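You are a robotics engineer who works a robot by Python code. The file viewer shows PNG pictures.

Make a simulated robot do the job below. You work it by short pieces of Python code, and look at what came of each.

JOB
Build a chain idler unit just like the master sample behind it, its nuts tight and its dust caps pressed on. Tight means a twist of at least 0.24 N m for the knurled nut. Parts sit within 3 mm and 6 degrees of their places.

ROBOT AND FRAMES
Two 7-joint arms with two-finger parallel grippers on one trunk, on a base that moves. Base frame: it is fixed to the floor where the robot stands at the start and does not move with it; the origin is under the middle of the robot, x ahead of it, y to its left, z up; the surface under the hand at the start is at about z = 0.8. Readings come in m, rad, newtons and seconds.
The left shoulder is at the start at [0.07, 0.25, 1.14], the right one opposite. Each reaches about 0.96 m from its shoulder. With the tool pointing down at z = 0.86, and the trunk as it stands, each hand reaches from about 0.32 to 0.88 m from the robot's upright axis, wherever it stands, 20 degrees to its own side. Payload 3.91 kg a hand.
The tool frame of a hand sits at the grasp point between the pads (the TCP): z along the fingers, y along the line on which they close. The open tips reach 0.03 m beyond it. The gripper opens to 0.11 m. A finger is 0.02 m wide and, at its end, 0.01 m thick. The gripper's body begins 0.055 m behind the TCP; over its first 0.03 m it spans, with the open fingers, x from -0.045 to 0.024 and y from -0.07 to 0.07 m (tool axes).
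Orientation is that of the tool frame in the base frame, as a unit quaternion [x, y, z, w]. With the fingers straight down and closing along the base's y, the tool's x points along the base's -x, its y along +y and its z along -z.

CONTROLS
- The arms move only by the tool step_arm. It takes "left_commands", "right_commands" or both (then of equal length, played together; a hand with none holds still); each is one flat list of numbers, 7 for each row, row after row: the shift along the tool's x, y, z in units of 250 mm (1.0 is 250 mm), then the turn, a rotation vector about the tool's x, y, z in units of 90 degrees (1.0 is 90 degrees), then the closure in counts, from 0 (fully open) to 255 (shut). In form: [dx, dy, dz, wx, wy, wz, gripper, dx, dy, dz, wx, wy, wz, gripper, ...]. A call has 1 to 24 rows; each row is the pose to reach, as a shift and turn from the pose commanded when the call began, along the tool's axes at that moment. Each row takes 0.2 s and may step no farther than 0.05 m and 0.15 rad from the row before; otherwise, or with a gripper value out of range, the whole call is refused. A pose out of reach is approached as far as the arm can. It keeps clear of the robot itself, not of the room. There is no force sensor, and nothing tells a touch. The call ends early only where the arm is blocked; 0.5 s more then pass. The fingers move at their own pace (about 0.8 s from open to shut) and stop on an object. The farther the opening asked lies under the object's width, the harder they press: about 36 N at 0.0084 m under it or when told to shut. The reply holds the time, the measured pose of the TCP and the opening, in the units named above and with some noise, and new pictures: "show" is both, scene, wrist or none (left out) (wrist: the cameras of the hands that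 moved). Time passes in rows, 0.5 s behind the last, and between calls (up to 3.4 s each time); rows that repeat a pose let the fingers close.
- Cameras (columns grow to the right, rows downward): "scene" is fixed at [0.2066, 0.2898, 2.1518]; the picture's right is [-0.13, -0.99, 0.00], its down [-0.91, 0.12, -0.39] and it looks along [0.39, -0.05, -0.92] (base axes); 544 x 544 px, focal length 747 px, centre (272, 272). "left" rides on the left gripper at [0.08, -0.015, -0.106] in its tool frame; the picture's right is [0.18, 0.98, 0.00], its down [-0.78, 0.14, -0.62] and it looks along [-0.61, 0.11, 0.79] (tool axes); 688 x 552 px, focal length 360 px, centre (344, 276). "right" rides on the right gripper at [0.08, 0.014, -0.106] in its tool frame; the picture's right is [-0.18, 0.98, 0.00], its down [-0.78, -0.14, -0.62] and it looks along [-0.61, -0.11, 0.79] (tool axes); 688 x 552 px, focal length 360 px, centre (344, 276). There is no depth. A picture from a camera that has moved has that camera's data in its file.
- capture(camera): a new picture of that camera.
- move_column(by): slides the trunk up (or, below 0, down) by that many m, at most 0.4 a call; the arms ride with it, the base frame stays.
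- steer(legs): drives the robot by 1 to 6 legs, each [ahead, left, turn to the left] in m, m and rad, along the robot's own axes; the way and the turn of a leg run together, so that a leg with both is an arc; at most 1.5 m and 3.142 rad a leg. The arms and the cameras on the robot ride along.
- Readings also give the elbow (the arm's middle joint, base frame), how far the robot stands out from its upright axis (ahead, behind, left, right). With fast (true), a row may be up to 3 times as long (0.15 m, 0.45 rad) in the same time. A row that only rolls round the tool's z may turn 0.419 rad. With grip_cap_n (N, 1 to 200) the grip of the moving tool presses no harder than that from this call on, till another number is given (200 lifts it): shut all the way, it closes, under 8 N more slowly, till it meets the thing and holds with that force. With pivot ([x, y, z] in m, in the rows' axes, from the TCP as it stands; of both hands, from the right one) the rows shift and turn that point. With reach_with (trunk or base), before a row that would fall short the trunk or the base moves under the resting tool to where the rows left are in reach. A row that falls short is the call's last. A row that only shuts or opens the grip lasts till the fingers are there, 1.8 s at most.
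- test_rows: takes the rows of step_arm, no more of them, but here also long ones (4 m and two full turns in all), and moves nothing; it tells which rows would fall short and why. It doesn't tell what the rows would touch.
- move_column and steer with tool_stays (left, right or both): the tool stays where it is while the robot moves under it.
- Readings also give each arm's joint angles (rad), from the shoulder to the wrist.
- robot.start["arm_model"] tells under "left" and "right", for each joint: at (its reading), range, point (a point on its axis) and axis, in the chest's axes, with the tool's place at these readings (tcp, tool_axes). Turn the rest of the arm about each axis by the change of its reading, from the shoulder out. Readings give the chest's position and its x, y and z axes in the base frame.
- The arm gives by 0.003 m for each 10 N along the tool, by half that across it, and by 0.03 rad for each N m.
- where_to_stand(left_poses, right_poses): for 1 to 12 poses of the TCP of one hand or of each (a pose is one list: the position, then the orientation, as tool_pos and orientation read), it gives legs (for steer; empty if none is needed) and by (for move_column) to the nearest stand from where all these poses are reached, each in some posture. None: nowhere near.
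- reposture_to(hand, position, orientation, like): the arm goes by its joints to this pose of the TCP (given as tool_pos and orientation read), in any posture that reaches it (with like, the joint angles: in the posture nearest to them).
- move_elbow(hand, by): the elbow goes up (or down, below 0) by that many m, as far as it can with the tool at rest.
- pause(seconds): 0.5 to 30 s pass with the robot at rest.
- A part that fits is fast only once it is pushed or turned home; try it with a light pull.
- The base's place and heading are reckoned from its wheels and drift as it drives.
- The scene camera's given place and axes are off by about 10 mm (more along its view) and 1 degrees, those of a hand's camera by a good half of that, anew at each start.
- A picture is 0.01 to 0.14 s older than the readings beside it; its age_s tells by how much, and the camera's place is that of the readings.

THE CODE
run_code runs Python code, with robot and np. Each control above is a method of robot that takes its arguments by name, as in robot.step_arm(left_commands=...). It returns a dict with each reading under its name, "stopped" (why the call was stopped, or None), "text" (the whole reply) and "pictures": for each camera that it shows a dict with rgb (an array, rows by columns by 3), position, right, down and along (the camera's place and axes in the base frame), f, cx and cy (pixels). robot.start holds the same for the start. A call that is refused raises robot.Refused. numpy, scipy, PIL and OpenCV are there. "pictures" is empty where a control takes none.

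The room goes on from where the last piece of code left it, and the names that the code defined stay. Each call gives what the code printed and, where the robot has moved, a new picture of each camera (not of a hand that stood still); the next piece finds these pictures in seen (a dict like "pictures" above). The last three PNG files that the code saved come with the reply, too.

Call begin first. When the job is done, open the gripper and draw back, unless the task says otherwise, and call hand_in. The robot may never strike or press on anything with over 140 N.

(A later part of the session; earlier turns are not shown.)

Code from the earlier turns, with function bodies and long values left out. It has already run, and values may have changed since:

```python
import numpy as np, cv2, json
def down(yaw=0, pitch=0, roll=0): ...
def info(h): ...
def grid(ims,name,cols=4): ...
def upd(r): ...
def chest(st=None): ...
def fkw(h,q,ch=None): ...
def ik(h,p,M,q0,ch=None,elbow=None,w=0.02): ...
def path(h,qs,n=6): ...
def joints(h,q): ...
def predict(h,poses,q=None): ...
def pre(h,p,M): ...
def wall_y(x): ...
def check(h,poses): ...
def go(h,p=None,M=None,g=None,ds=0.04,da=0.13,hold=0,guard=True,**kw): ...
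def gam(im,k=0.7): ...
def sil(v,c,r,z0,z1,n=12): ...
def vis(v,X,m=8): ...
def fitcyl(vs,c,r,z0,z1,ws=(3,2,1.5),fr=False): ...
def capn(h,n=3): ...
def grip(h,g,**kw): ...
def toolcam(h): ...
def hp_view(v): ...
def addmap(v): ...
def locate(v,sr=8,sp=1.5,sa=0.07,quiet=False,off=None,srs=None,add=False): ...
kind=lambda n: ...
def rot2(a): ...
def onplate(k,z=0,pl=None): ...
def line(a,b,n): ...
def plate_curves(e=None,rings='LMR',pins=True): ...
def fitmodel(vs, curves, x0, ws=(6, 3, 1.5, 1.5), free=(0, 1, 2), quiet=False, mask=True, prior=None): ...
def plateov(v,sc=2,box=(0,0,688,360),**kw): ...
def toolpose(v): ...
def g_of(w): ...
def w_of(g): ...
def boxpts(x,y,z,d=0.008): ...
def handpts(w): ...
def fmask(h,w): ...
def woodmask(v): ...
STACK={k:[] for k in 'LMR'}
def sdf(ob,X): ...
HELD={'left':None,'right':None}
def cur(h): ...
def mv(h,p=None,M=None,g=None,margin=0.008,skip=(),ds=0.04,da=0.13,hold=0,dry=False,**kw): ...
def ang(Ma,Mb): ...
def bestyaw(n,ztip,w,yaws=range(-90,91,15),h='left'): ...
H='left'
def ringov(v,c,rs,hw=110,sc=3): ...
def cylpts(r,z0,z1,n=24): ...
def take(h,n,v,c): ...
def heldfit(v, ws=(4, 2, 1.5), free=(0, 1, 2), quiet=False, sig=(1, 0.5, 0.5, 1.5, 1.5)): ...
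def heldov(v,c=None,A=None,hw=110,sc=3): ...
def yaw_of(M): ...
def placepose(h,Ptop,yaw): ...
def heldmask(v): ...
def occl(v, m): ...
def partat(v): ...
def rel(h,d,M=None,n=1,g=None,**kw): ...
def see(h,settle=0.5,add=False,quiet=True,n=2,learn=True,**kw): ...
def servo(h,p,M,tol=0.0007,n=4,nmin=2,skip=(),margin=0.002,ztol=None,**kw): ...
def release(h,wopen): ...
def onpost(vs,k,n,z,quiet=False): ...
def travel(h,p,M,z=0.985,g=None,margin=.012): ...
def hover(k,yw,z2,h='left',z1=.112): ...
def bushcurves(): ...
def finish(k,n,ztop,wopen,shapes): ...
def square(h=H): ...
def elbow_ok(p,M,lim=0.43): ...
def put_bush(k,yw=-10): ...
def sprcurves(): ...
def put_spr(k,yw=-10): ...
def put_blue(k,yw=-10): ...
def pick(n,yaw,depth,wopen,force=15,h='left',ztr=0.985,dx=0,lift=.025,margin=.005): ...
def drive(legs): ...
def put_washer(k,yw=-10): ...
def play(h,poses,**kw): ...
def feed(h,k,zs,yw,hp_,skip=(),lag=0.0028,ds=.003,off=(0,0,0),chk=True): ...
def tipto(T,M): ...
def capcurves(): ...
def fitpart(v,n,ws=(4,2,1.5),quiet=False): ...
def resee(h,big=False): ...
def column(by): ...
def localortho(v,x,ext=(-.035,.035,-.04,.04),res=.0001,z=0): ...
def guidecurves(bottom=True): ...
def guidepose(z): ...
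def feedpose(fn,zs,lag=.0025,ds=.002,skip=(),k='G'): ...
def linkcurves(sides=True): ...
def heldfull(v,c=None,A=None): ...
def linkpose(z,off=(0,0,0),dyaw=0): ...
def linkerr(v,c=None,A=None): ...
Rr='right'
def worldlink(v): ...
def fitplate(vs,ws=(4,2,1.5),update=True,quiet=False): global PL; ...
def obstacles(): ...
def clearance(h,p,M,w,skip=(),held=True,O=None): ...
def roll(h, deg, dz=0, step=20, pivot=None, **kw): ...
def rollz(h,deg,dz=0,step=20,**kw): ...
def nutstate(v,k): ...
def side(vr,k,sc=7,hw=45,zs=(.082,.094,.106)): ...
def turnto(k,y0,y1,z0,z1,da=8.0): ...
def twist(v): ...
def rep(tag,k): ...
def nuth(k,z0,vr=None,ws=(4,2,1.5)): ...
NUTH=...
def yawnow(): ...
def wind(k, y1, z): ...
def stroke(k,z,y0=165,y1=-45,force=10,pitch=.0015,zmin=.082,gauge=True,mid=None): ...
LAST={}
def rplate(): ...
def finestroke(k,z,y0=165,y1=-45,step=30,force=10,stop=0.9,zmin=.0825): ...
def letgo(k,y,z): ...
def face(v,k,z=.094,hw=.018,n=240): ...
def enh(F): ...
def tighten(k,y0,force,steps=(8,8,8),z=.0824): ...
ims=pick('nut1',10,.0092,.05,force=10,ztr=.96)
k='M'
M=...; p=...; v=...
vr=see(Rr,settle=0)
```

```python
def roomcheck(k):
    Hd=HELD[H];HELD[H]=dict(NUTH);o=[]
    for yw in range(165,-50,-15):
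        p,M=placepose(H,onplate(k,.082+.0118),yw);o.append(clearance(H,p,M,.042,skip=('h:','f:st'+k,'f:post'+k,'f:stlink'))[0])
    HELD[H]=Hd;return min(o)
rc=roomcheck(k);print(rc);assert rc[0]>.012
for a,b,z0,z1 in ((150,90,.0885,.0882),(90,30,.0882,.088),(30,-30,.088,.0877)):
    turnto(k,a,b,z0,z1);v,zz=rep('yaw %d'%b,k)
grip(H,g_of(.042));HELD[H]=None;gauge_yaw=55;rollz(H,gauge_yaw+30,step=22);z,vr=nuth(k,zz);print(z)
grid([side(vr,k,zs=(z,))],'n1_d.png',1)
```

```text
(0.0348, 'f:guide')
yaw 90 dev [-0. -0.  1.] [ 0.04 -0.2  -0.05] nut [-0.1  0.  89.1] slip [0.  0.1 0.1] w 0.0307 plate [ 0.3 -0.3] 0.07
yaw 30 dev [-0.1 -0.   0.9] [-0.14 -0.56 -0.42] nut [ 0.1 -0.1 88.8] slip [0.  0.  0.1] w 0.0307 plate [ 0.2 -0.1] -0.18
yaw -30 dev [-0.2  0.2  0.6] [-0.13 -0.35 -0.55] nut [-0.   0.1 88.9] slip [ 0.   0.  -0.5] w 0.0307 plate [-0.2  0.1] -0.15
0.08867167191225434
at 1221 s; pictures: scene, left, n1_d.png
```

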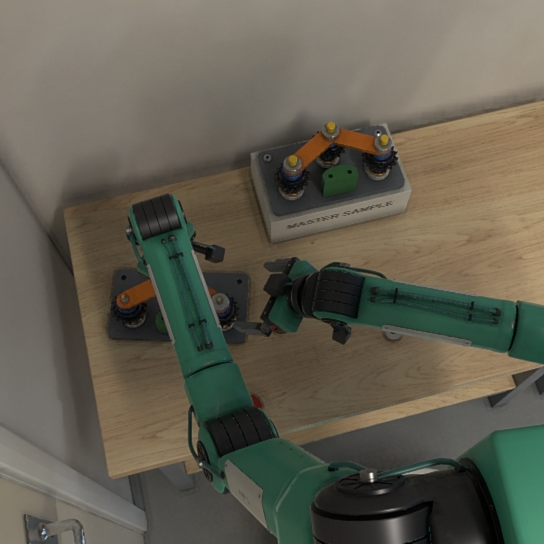

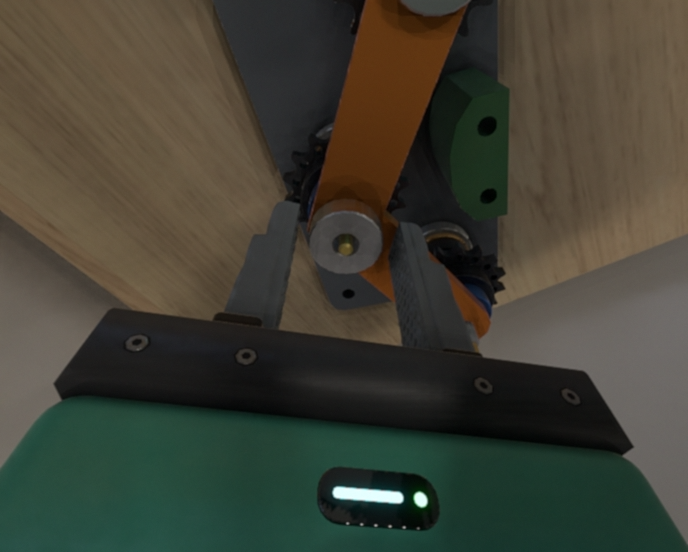

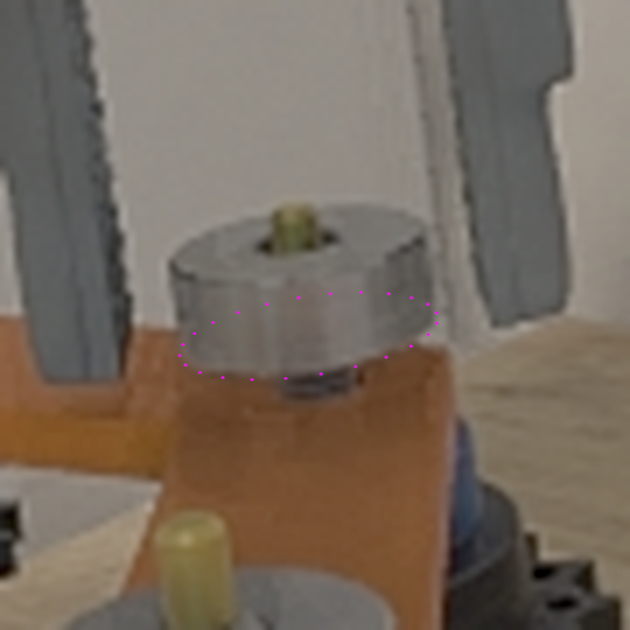

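```python
z+=.0003
for i in range(3):
    z=stroke(k,z)+.0005
grid([side(LAST['vr'],k,zs=())],'n1_e.png',1)
```

```text
yaw -45 dev [-0.6  0.5 -0.3] [-0.38 -0.05 -0.16] nut [-0.6  0.3 89.1] slip [ 0.  -0.1 -1.3] w 0.0315 plate [-0.1  0. ] -0.16
gauge 87.88
yaw -45 dev [ 0.7 -0.5 -0.3] [-0.08  0.45 -0.02] nut [ 0.5 -0.5 86.2] slip [0.  0.  1.1] w 0.0312 plate [-0.2  0.1] -0.18
gauge 87.09
yaw -45 dev [-0.5  0.3 -0. ] [ 0.07 -0.04 -0.07] nut [-0.6  0.2 87.3] slip [ 0.  -0.1 -0.6] w 0.0305 plate [-0.2  0.1] -0.19
gauge 86.35
at 1267 s; pictures: scene, n1_e.png
```

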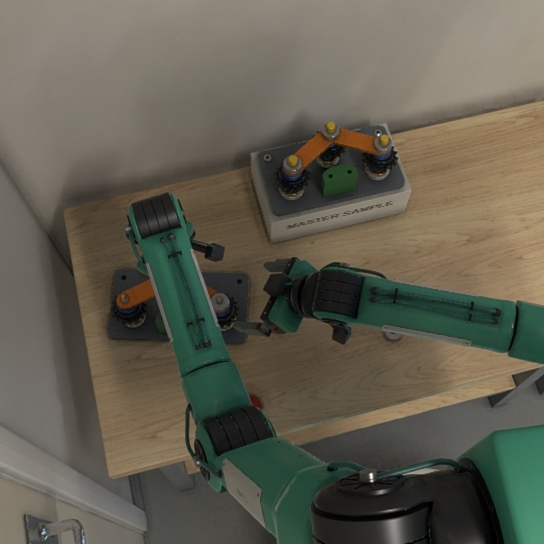

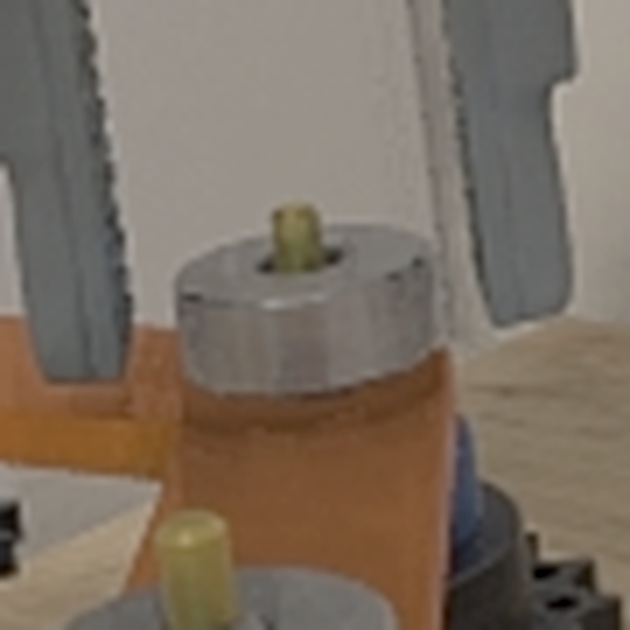

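```python
for i in range(4):
    z=stroke(k,z,zmin=.0824)+.0004
grid([side(LAST['vr'],k,zs=())],'n1_f.png',1)
```

```text
yaw -45 dev [-0.3  0.1  0.1] [-0.19 -0.24 -0.11] nut [-0.2  0.  85.8] slip [ 0.  -0.   0.3] w 0.0308 plate [-0.1  0.1] -0.17
gauge 85.49
yaw -45 dev [-0.3  0.3  0. ] [-0.35 -0.13 -0.07] nut [-0.3  0.1 85.3] slip [ 0.  -0.1 -0.2] w 0.0305 plate [-0.1  0.1] -0.14
gauge 84.42
yaw -45 dev [-0.4  0.3  0.2] [-0.08 -0.13  0.01] nut [-0.4  0.3 84.4] slip [ 0.  -0.  -0.3] w 0.0306 plate [-0.2  0.2] -0.15
gauge 83.59
yaw -45 dev [-0.  -0.  -0.3] [-0.1   0.13 -0.17] nut [ 0.  -0.  82.6] slip [0.  0.1 0.3] w 0.0306 plate [-0.2  0.1] -0.18
gauge 82.86
at 1327 s; pictures: scene, left, n1_f.png
```

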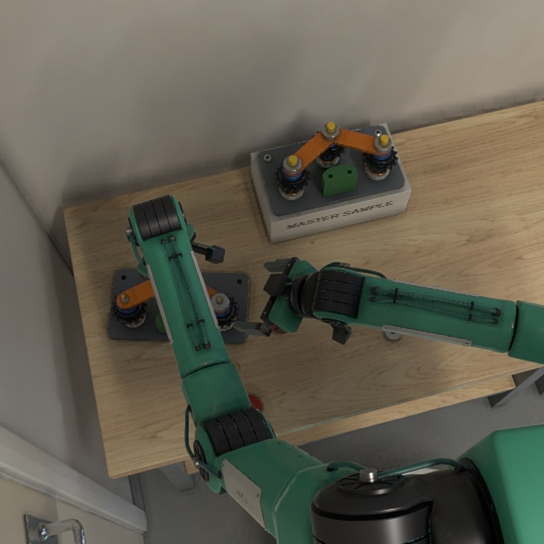

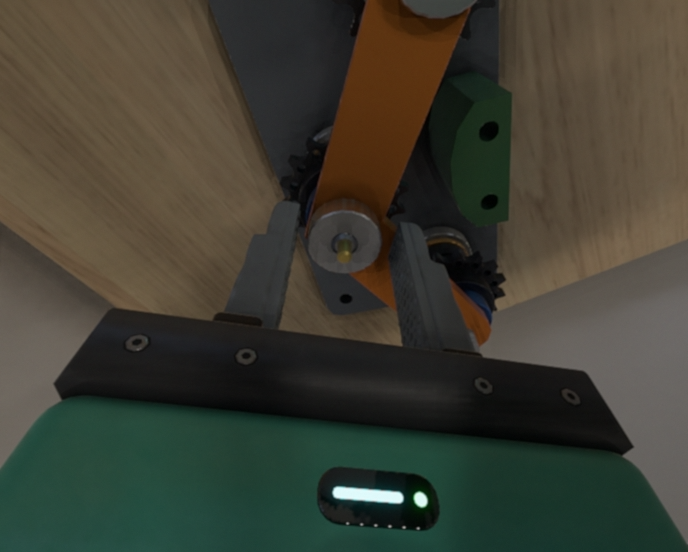

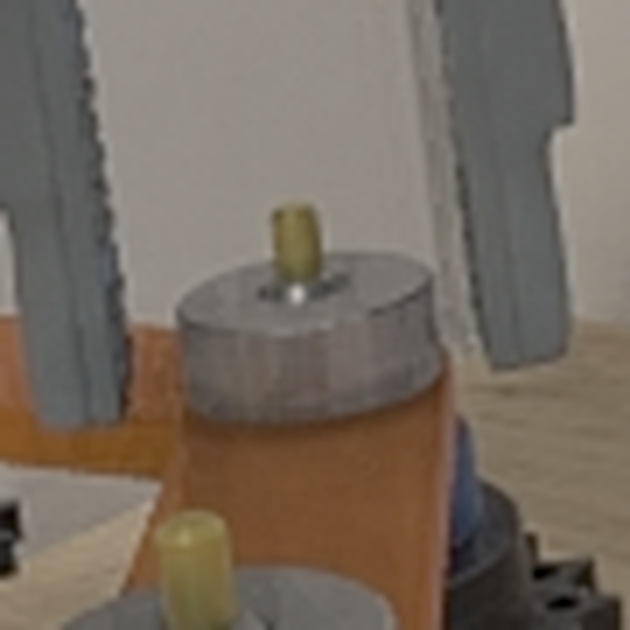

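```python
for i in range(2):
    z=stroke(k,z,zmin=.0824,force=12)+.0004
grid([side(LAST['vr'],k,zs=())],'n1_g.png',1)
```

```text
yaw -45 dev [-1.   1.1 -0.4] [-0.36  0.09  0.09] nut [-1.3  0.8 84.3] slip [ 0.  -0.3 -2.3] w 0.031 plate [-0.1  0.1] -0.16
gauge 81.65
yaw -45 dev [-1.4  1.1 -0.2] [-0.11 -0.09 -0.09] nut [-1.6  0.9 84.7] slip [ 0.  -0.3 -2.5] w 0.0309 plate [-0.2  0.1] -0.19
gauge 81.87
at 1358 s; pictures: scene, n1_g.png
```

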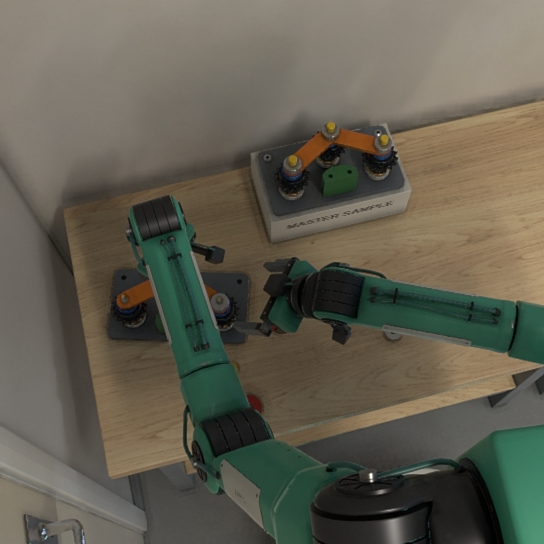

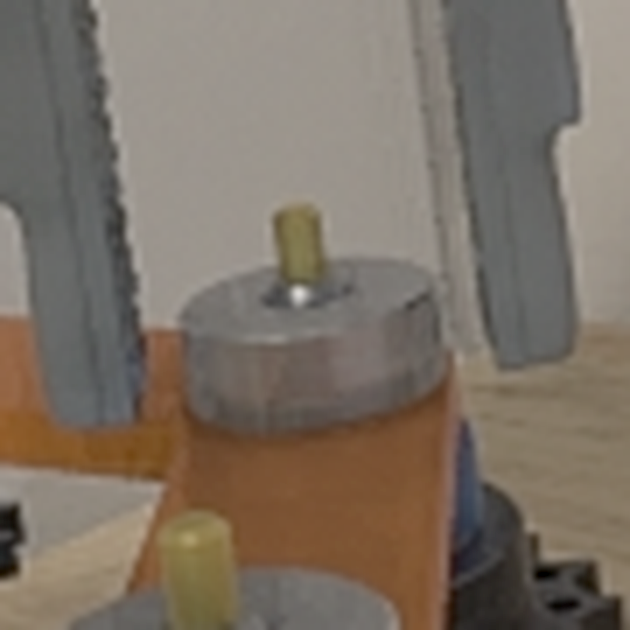

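```python
y=tighten(k,120,36,steps=(8,8,8,8,8))
y=tighten(k,100,36,steps=(8,8,8,8))
rollz(H,gauge_yaw-y,step=22);z,vr=nuth(k,.082);print('gauge',z)
```

```text
open 0.07 gripped 0.06 w 0.0309
yaw 112 twist now 0.19 later 0.13 dev [-0.1  0.2 -0. ] w 0.0304 plate [-0. -0.] 0.03
yaw 104 twist now 0.67 later 0.55 dev [ 0.1  0.  -0.1] w 0.0301 plate [ 0. -0.] 0.01
yaw 96 twist now 0.64 later 0.46 dev [ 0.1  0.  -0.2] w 0.0301 plate [-0.  0.] 0.03
yaw 88 twist now 0.94 later 0.84 dev [ 0.1 -0.1 -0.2] w 0.0301 plate [-0. -0.] 0.02
yaw 80 twist now 0.92 later 0.79 dev [ 0.2  0.2 -0.2] w 0.0305 plate [0.  0.2] 0.0
released 0.27 spring-back deg 0.65 0.53 -> N m 0.38 0.31
open 0.06 gripped 0.06 w 0.031
yaw 92 twist now 0.15 later 0.13 dev [ 0.1  0.1 -0.4] w 0.0309 plate [ 0. -0.] -0.04
yaw 84 twist now 0.26 later 0.18 dev [ 0.1  0.6 -0.2] w 0.0302 plate [0.  0.1] -0.03
yaw 76 twist now 0.99 later 0.72 dev [ 0.1  0.1 -0.2] w 0.0304 plate [0.  0.1] -0.04
yaw 68 twist now 1.18 later 1.04 dev [ 0.2  0.3 -0.2] w 0.0304 plate [0.  0.1] -0.05
released -0.02 spring-back deg 1.2 1.06 -> N m 0.7 0.62
gauge 0.08203196247006905
at 1384 s; pictures: scene
```

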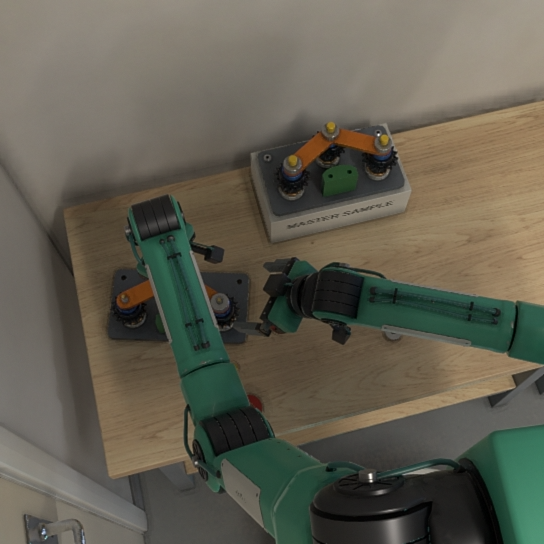

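```python
STACK['M'].append(('nut',.016,.082,.094))
mv(H,cur(H)[0]+[0,0,.06],skip=('f:st','f:post'),margin=.001,ds=.015)
mv(Rr,[.58,.10,1.0],down(62,42),margin=.01);mv(Rr,[.50,-.27,1.04],down(25,20),margin=.01)
mv(H,[.66,.25,.99],down(30),margin=.008)
ims=pick('nut2',10,.0092,.05,force=10,ztr=.96);square();grid(ims,'n2_a.png',2)
```

```text
clear [(0.1427, 'f:red1'), (0.1551, 'other hand'), (0.1805, 'b:plinth')]
fit [0.6263 0.0083] 0.0 0.80909 moved mm [0.03 0.07] deg 0.0 px 0.16 {0: (41, -0.4), 1: (35, -0.0)}
servo 1 err mm [0.23 0.74 0.37] deg [-0.02 -0.16 -0.2 ]
fit [0.6261 0.009 ] 0.0 0.80909 moved mm [-0.23  0.76] deg 0.0 px 0.14 {0: (24, -0.2), 1: (36, -0.1)}
w 0.0311 0.0311 in tool [ 0.15  0.16 21.41] tilt [-0.21  0.39]
held shift mm [ 0.   -0.05  0.03] tilt [0. 0. 0.] n [24, 36] res 0.25 c [ 0.15  0.11 21.44]
left pos [0.6261 0.008  0.8616] err mm [ 1.5 -1.4 -0.2] deg [ 0.2  -0.    0.01] w 0.0311 q [0.141, 0.009, -0.51, 1.47, 0.07, -1.587, 0.674] elb [0.2967, 0.1843, 1.0665] chest [0.1586, -0.0621, 1.4608]
at 1406 s; pictures: scene, right, left, n2_a.png
```

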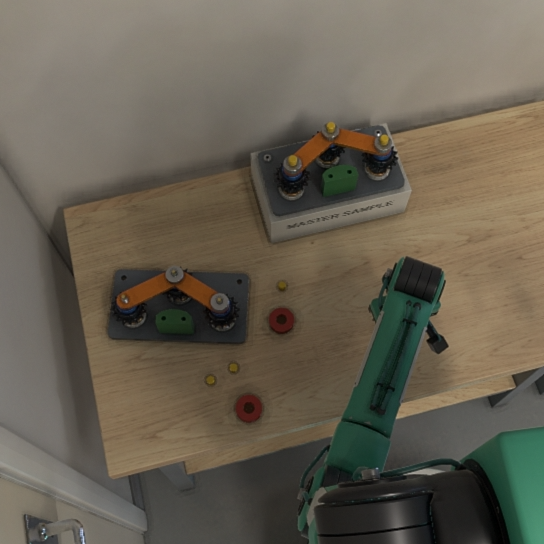

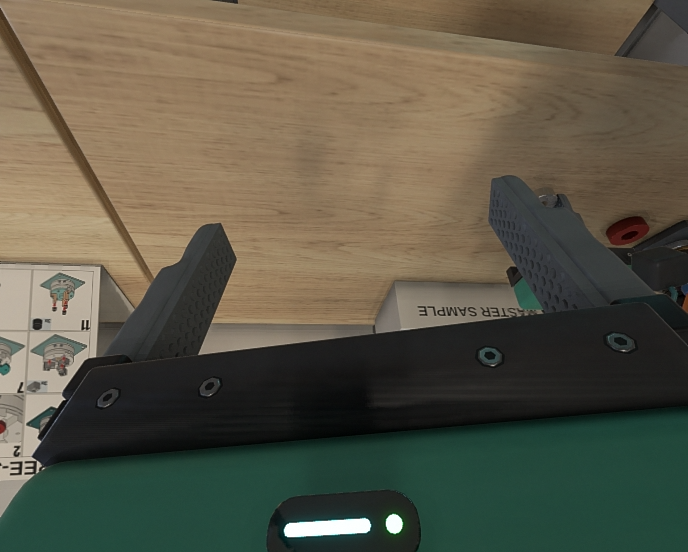

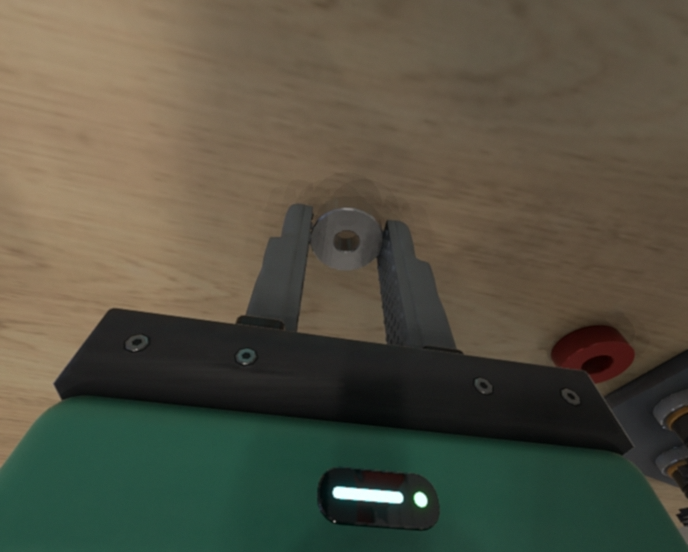

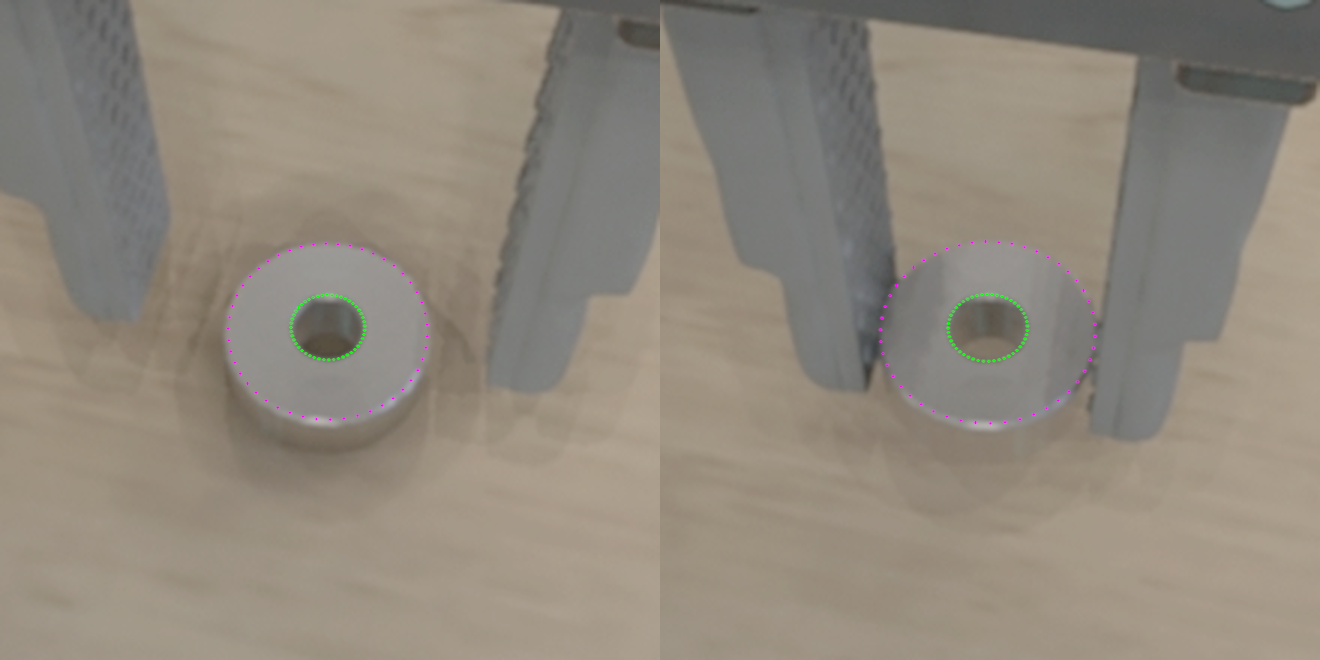

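```python
k='L'
mv(H,np.r_[cur(H)[0][:2],.99],skip=('table',),margin=.004,ds=.025)
mv(H,[.69,.33,.99],down(60),ds=.03,da=.1)
p,M=placepose(H,onplate(k,.135+.0118),150);mv(H,p,M,ds=.03,da=.1);v=see(H);fitplate([v]);heldfit(v)
mv(Rr,[.58,.10,1.0],down(62,42),margin=.01);mv(Rr,[.65,.29,.97],down(68,42),margin=.01);vr=see(Rr);info(Rr);OBSL=cur(Rr)
p,M=placepose(H,onplate(k,.112+.0118),150);v=servo(H,p,M,ds=.008,tol=.001);fitplate([v]);heldfit(v)
print('part at',((partat(v)-onplate(k))*1000).round(2));vr=see(Rr,settle=0);print(roomcheck(k))
grid([side(vr,k,zs=(.082,.112))],'n2_b.png',1)
```

```text
fit [0.7803 0.3949] -9.35 0.8092 moved mm [0.25 0.03] deg -0.08 px 0.2 {1: (13, -0.1), 2: (25, 0.0), 3: (6, -0.0), 4: (24, -0.6)}
held shift mm [-0.11  0.02  0.11] tilt [0. 0. 0.] n [24, 36] res 0.27 c [ 0.04  0.18 21.52]
right pos [0.6493 0.2874 0.9716] err mm [ 0.2  0.6 -2.3] deg [-0.17 -0.27  0.06] w 0.1098 q [0.773, -0.276, -1.494, 0.998, 0.613, -0.677, 0.209] elb [0.494, -0.1783, 1.1901] chest [0.1617, -0.0561, 1.4616]
servo 3 err mm [ 0.02 -0.6  -0.62] deg [-0.07 -0.2  -0.26]
fit [0.7802 0.3948] -9.39 0.8092 moved mm [-0.02 -0.05] deg -0.04 px 0.15 {1: (12, -0.1), 2: (24, 0.0), 4: (24, -0.5)}
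held shift mm [-0.14  0.06  0.14] tilt [0. 0. 0.] n [24, 36] res 0.27 c [ 0.01  0.22 21.55]
part at [  0.05  -0.63 123.18]
(0.0345, 'f:guide')
at 1424 s; pictures: scene, right, left, n2_b.png
```

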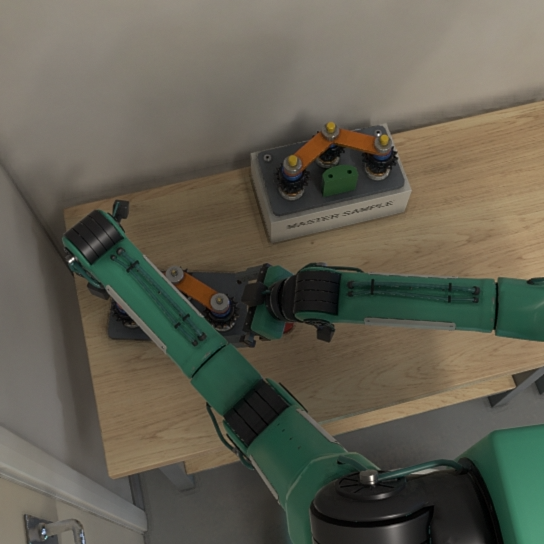

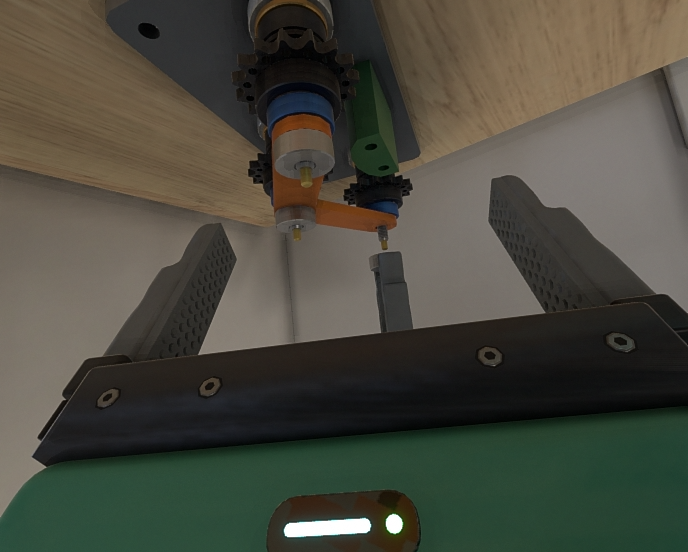

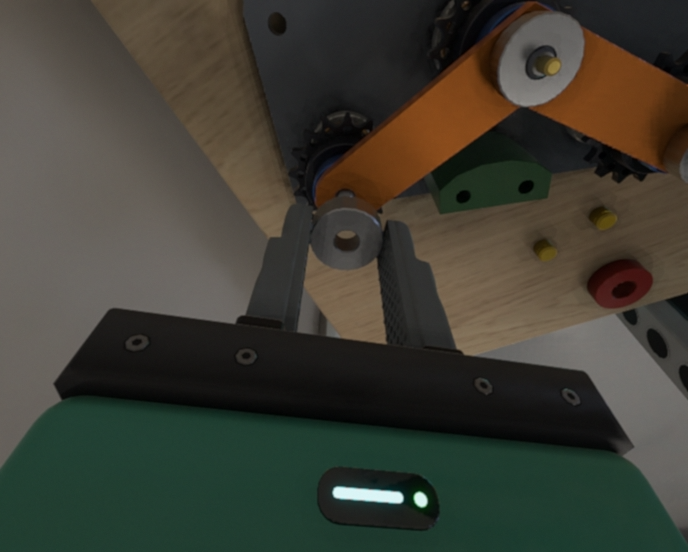

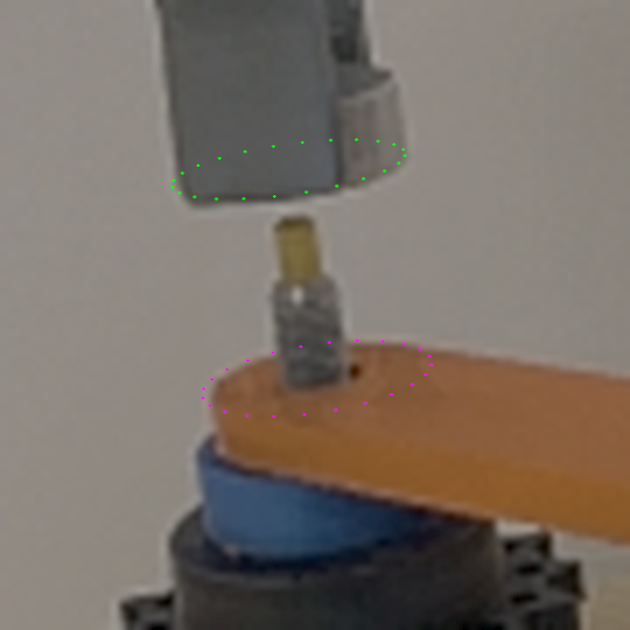

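```python
p,M=placepose(H,onplate(k,.0985+.0118),150);v=servo(H,p,M,ds=.004,tol=.0005,n=6,skip=('h:post',))
print('part at',((partat(v)-onplate(k))*1000).round(2))
for z in (.0955,.0935,.0915,.0895,.0885):
    p,M=placepose(H,onplate(k,z+.0118),150);mv(H,p,M,ds=.002,skip=('h:','f:st'),margin=.001);v,zz=rep('z %.1f'%(z*1000),k)
    if zz-z>.0016: break
vr=see(Rr,settle=0);grid([side(vr,k,zs=(.082,.090))],'n2_c.png',1)
```

```text
servo 3 err mm [ 0.39  0.07 -0.26] deg [-0.15 -0.05  0.24]
part at [  0.41   0.02 110.04]
z 95.5 dev [-1.1  0.6  0.2] [-0.01 -0.05 -0.07] nut [-1.1  0.6 95.6] slip [ 0.  -0.   0.1] w 0.0311 plate [-0.   0.1] 0.02
z 93.5 dev [-0.8  0.4  0.4] [ 0.02 -0.03 -0.06] nut [-0.8  0.5 93.7] slip [ 0.  -0.1  0.1] w 0.0311 plate [ 0. -0.] 0.04
z 91.5 dev [-0.8  0.4  0.6] [ 0.02 -0.01 -0.06] nut [-0.8  0.5 92. ] slip [ 0.  -0.1  0.1] w 0.0311 plate [ 0. -0.] 0.04
z 89.5 dev [-1.2  0.2  0.5] [-0.03  0.03 -0.06] nut [-1.2  0.1 88.4] slip [0.  0.  1.6] w 0.0311 plate [0.  0.1] -0.02
z 88.5 dev [-1.2  0.2  1.5] [-0.03  0.01 -0.04] nut [-1.2  0.1 88.4] slip [0.  0.  1.6] w 0.0311 plate [-0.  0.] -0.0
at 1433 s; pictures: scene, left, n2_c.png
```

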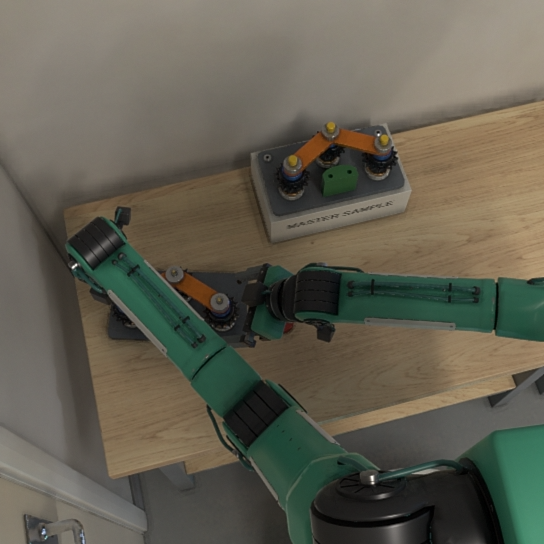

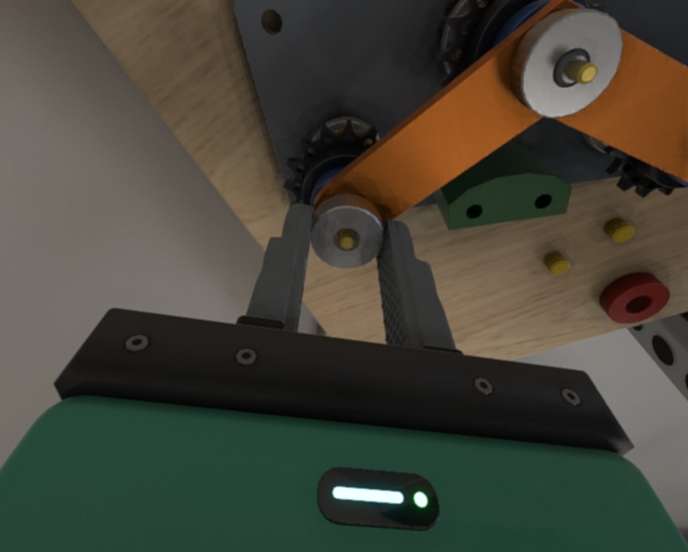

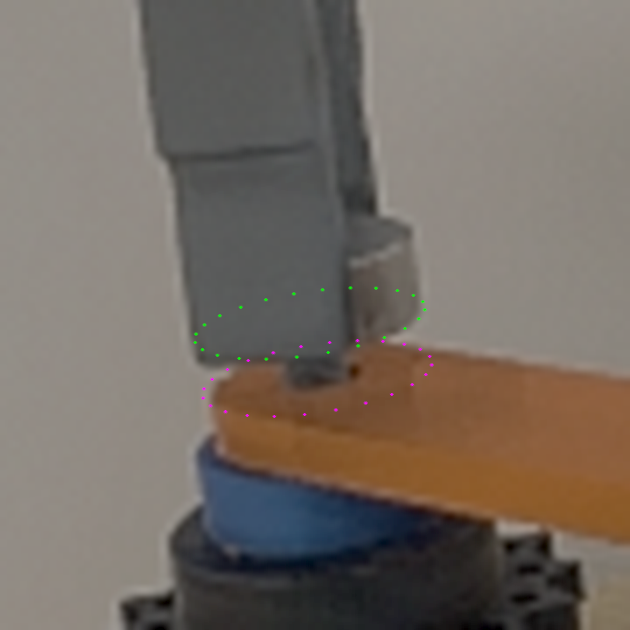

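```python
for a,b,z0,z1 in ((150,90,.0885,.0882),(90,30,.0882,.088),(30,-30,.088,.0877)):
    turnto(k,a,b,z0,z1);v,zz=rep('yaw %d'%b,k)
info(H)
grip(H,g_of(.042));HELD[H]=None;gauge_yaw=72;rollz(H,gauge_yaw+30,step=22);z,vr=nuth(k,.089);print(z)
grid([side(vr,k,zs=(z,))],'n2_d.png',1)
```

```text
yaw 90 dev [-0.5  0.4  1.3] [ 0.17 -0.11 -0.39] nut [-0.5  0.5 88.1] slip [0.  0.  1.4] w 0.031 plate [ 0.3 -0.1] 0.27
yaw 30 dev [-0.7 -0.3  0.9] [ 0.25 -0.3  -0.16] nut [-0.5 -0.3 89. ] slip [ 0.  -0.1 -0.1] w 0.0309 plate [-0.6 -0.3] 0.05
yaw -30 dev [-0.6  0.2  0.8] [-0.19  0.14 -0.34] nut [-0.7 -0.  89.5] slip [ 0.  -0.2 -1. ] w 0.0309 plate [-0.2  0.3] 0.33
left pos [0.7174 0.4911 0.9313] err mm [ 2.1 -2.   0. ] deg [-0.4   0.03 -0.27] w 0.0309 q [0.332, 0.6, -0.068, 1.178, 0.592, -1.534, -0.698] elb [0.3484, 0.4147, 1.1559] chest [0.1601, -0.0573, 1.4606]
0.08860439614298166
at 1443 s; pictures: scene, left, n2_d.png
```

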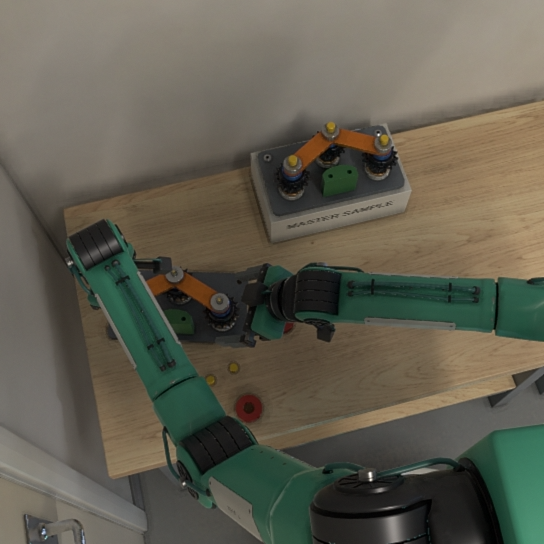

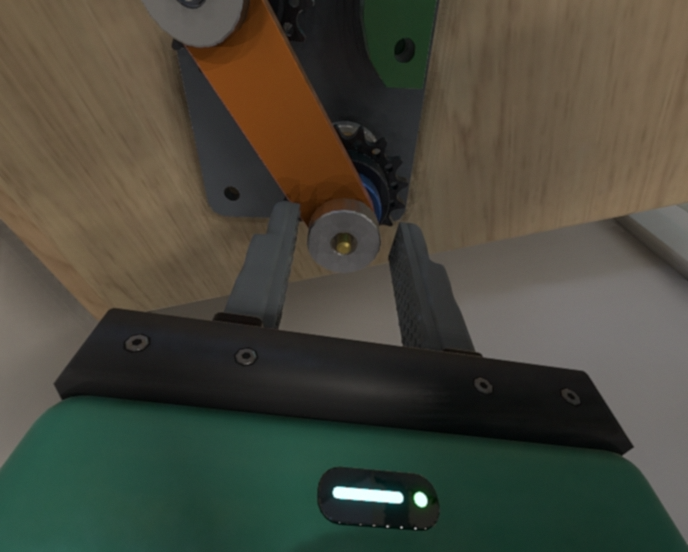

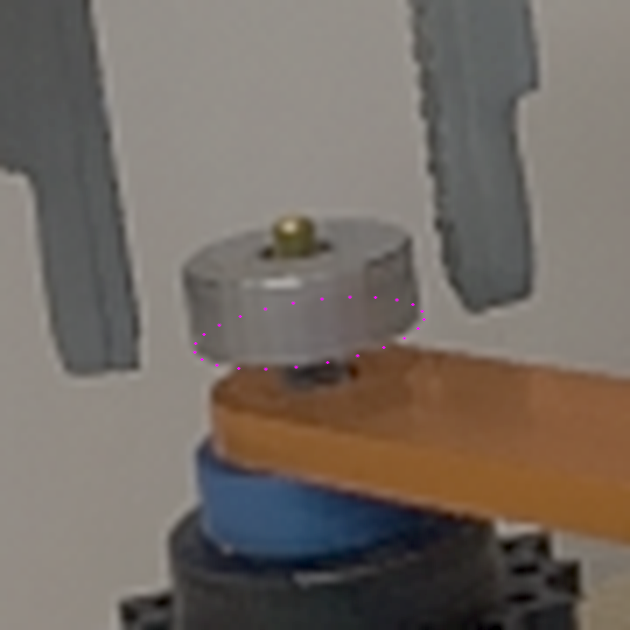

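```python
v=see(H);fitplate([v,vr]);z=.0892
for i in range(3):
    z=stroke(k,z,y0=170,y1=-40)+.0006
grid([side(LAST['vr'],k,zs=())],'n2_e.png',1)
```

```text
fit [0.7799 0.3946] -9.38 0.8092 moved mm [-0.33 -0.3 ] deg 0.01 px 0.17 {0: (59, 0.1), 1: (25, 0.1), 2: (20, 0.1), 4: (24, -0.3), 5: (24, -0.7)}
yaw -40 dev [-0.5  0.5 -0.3] [-0.2   0.07 -0.33] nut [-0.5  0.4 88.8] slip [ 0.  -0.1 -0.7] w 0.0315 plate [-0.1  0.5] 0.12
gauge 87.32
yaw -40 dev [-0.3  0.   0.1] [ 0.19 -0.15  0.12] nut [-0.1  0.2 87.5] slip [ 0.   0.2 -0.3] w 0.0311 plate [-0.2  0.4] 0.06
gauge 86.97
yaw -40 dev [-0.5  0.5  0.4] [-0.09  0.07 -0.02] nut [-0.6  0.4 87.3] slip [ 0.  -0.  -0.2] w 0.0315 plate [-0.1  0.4] 0.11
gauge 86.02
at 1492 s; pictures: scene, n2_e.png
```

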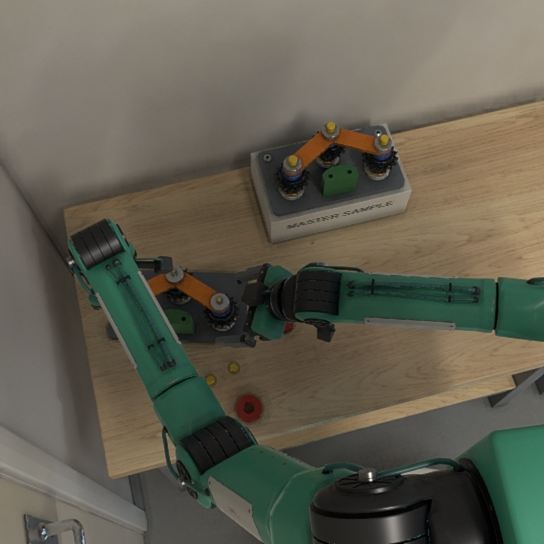

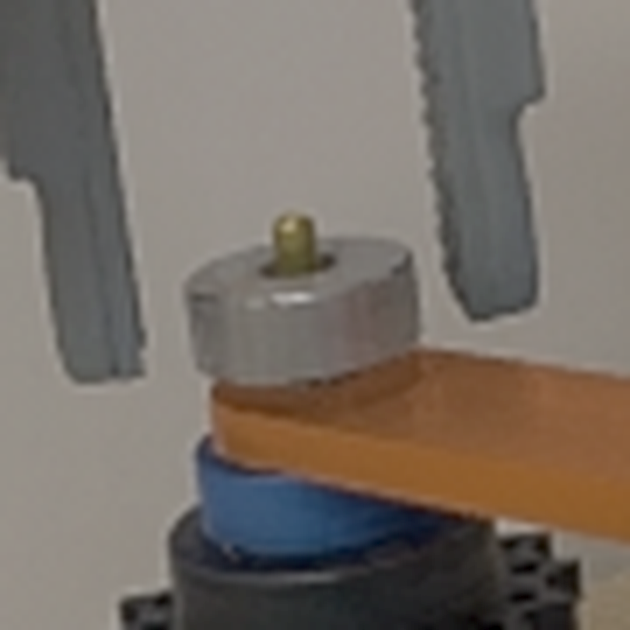

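```python
for i in range(4):
    z=stroke(k,z,y0=170,y1=-40,zmin=.0824)+.0006
grid([side(LAST['vr'],k,zs=())],'n2_f.png',1)
```

```text
yaw -40 dev [-1.6  1.1  0. ] [0.4  0.19 0.21] nut [-1.8  1.  88.5] slip [ 0.  -0.3 -2.8] w 0.0307 plate [-0.3  0.4] 0.08
gauge 85.35
yaw -40 dev [-0.3  0.1  0.1] [ 0.08 -0.01  0.08] nut [-0.3  0.2 85.1] slip [0.  0.  0.1] w 0.0307 plate [-0.1  0.4] 0.11
gauge 84.53
yaw -40 dev [-0.4  0.1  0.1] [ 0.41  0.11 -0.19] nut [-0.4  0.3 84.4] slip [ 0.   0.  -0.1] w 0.0308 plate [-0.2  0.4] 0.06
gauge 83.72
yaw -40 dev [-0.1  0.1 -0.2] [-0.22 -0.03 -0.19] nut [-0.   0.  82.5] slip [0.  0.1 0.8] w 0.0305 plate [-0.1  0.4] 0.12
gauge 82.89
at 1555 s; pictures: scene, left, n2_f.png
```

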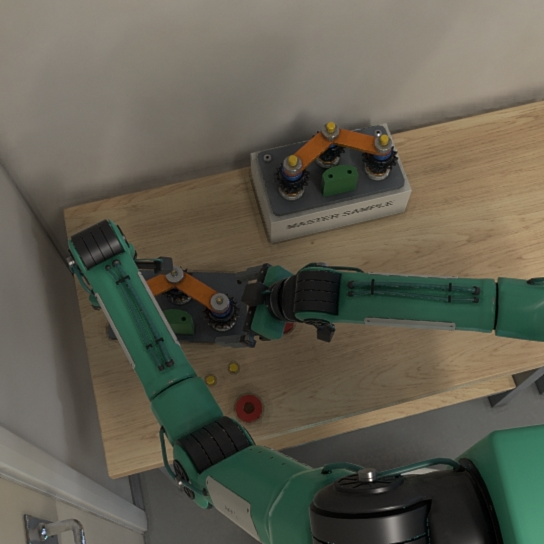

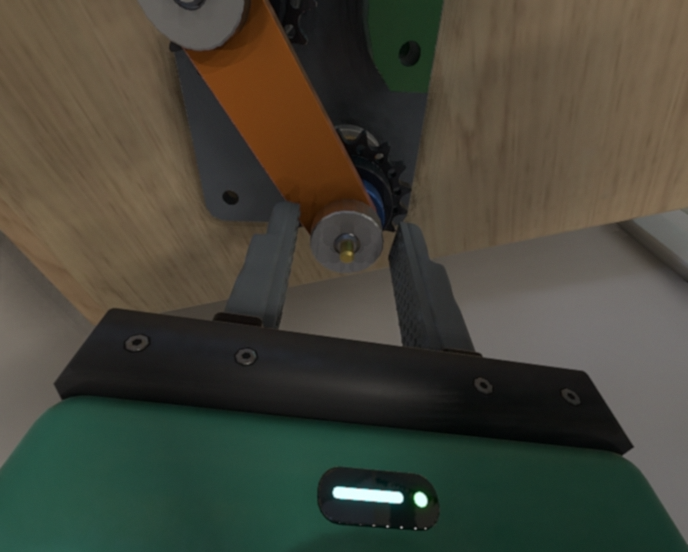

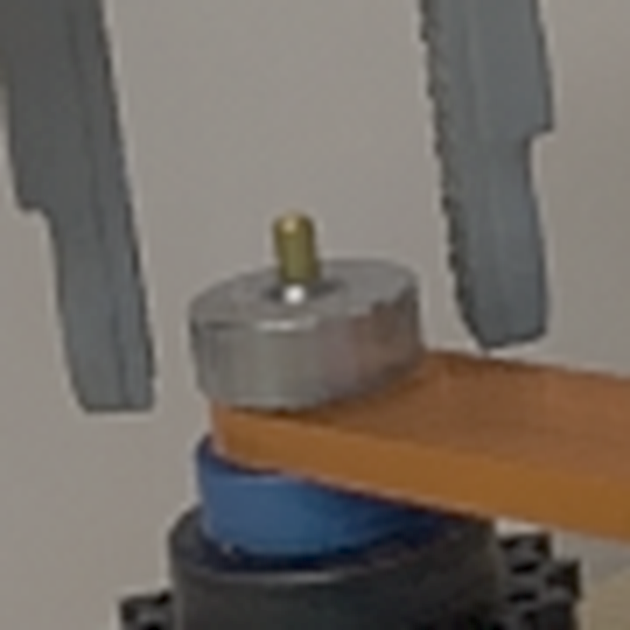

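```python
for i in range(2):
    z=max(.0826,stroke(k,max(z,.0826),y0=170,y1=-40,zmin=.0824,force=12)+.0006)
grid([side(LAST['vr'],k,zs=())],'n2_g.png',1)
```

```text
yaw -40 dev [-0.5  0.2 -0.7] [ 0.16 -0.22 -0.16] nut [-0.5  0.3 82.8] slip [ 0.   0.  -0.9] w 0.031 plate [-0.1  0.4] 0.1
gauge 81.16
yaw -40 dev [-0.8  0.5 -0.7] [0.22 0.12 0.2 ] nut [-0.9  0.5 83.7] slip [ 0.  -0.1 -2. ] w 0.0312 plate [-0.2  0.4] 0.09
gauge 81.2
at 1587 s; pictures: scene, n2_g.png
```

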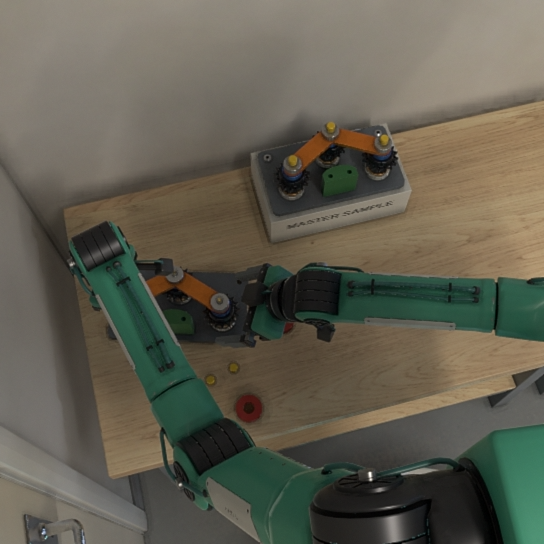

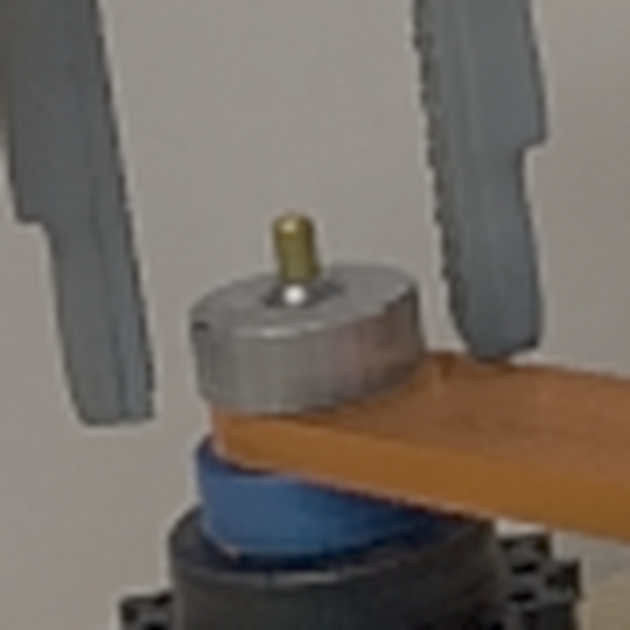

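```python
y=tighten(k,120,36,steps=(8,8,8,8,8),z=.0828)
y=tighten(k,105,36,steps=(8,8,8,8),z=.0828)
rollz(H,gauge_yaw-y,step=22);z,vr=nuth(k,.082);print('gauge',z)
```

```text
open -0.01 gripped -0.01 w 0.0309
yaw 112 twist now 0.74 later 0.6 dev [-0.3  0.8  0.7] w 0.03 plate [0. 0.] 0.01
yaw 104 twist now 0.8 later 0.39 dev [-0.1  0.8  0.5] w 0.03 plate [0. 0.] -0.03
yaw 96 twist now 0.67 later 0.52 dev [0.  0.7 0.4] w 0.03 plate [0. 0.] -0.01
yaw 88 twist now 1.04 later 0.91 dev [0.1 0.5 0.4] w 0.0301 plate [0.  0.1] -0.01
yaw 80 twist now 1.26 later 0.84 dev [0.  0.3 0.4] w 0.0303 plate [-0.   0.1] -0.0
released 0.28 spring-back deg 0.97 0.55 -> N m 0.57 0.32
open 0.05 gripped 0.15 w 0.0309
yaw 97 twist now 0.74 later 0.59 dev [ 0.   0.6 -0.2] w 0.0309 plate [-0.  0.] 0.03
yaw 89 twist now 0.32 later -0.02 dev [-0.   0.7  0.1] w 0.0305 plate [-0. -0.] 0.01
yaw 81 twist now 0.61 later 0.5 dev [0.1 0.5 0.3] w 0.0304 plate [-0.1 -0.1] 0.04
yaw 73 twist now 0.92 later 0.77 dev [0.3 0.6 0.4] w 0.0305 plate [-0.  0.] 0.02
released -0.27 spring-back deg 1.19 1.04 -> N m 0.69 0.6
gauge 0.08190817565630404
at 1615 s; pictures: scene
```

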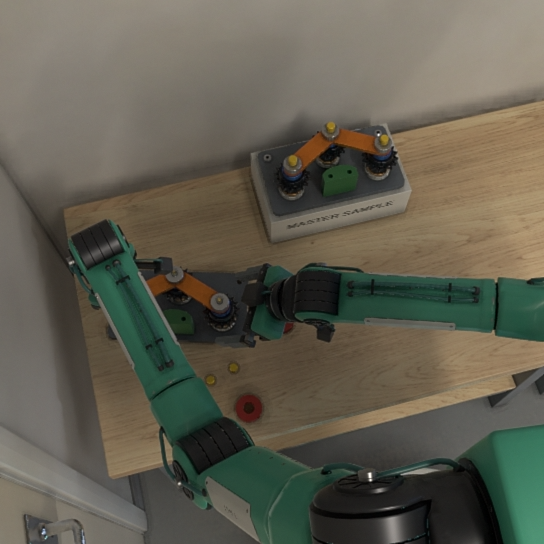

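```python
STACK['L'].append(('nut',.016,.082,.094))
mv(H,cur(H)[0]+[0,0,.05],skip=('f:st','f:post'),margin=.001,ds=.015)
mv(Rr,[.615,.20,.965],down(62,42),margin=.01);vr=see(Rr)
k='R';gauge_yaw=60
HELD[H]=dict(NUTH);p,M=placepose(H,onplate(k,.0828+.0118),105);HELD[H]=None
mv(H,p+[0,0,.05],M,ds=.025);v=see(H);fitplate([v,vr])
servo(H,p+[0,0,.022],M,ds=.01,tol=.001,nmin=1,skip=('f:post',))
mv(H,p,M,ds=.006,skip=('f:st','f:post'),margin=.001);see(H)
y=tighten(k,105,36,steps=(8,8,8,8),z=.0828)
```

```text
fit [0.7802 0.3945] -9.31 0.8092 moved mm [ 0.25 -0.05] deg 0.07 px 0.25 {0: (101, 0.1), 1: (10, -0.1), 2: (15, 0.1), 4: (24, 0.1), 5: (48, -0.3)}
servo 2 err mm [ 0.11 -0.13 -0.12] deg [-0.14  0.05 -0.12]
open 0.1 gripped 0.16 w 0.0305
yaw 97 twist now 0.99 later 0.55 dev [-0.1 -0.2  0.4] w 0.031 plate [ 0. -0.] -0.01
yaw 89 twist now 0.04 later -0.05 dev [-0.1 -0.1  0.5] w 0.0306 plate [ 0. -0.] -0.02
yaw 81 twist now 0.07 later 0.02 dev [-0.1  0.2  0.6] w 0.0303 plate [ 0. -0.] -0.02
yaw 73 twist now 0.77 later 0.53 dev [-0.2  0.2  0.4] w 0.0305 plate [ 0. -0.] -0.01
released 0.0 spring-back deg 0.77 0.53 -> N m 0.45 0.31
at 1638 s; pictures: scene, right, left
```

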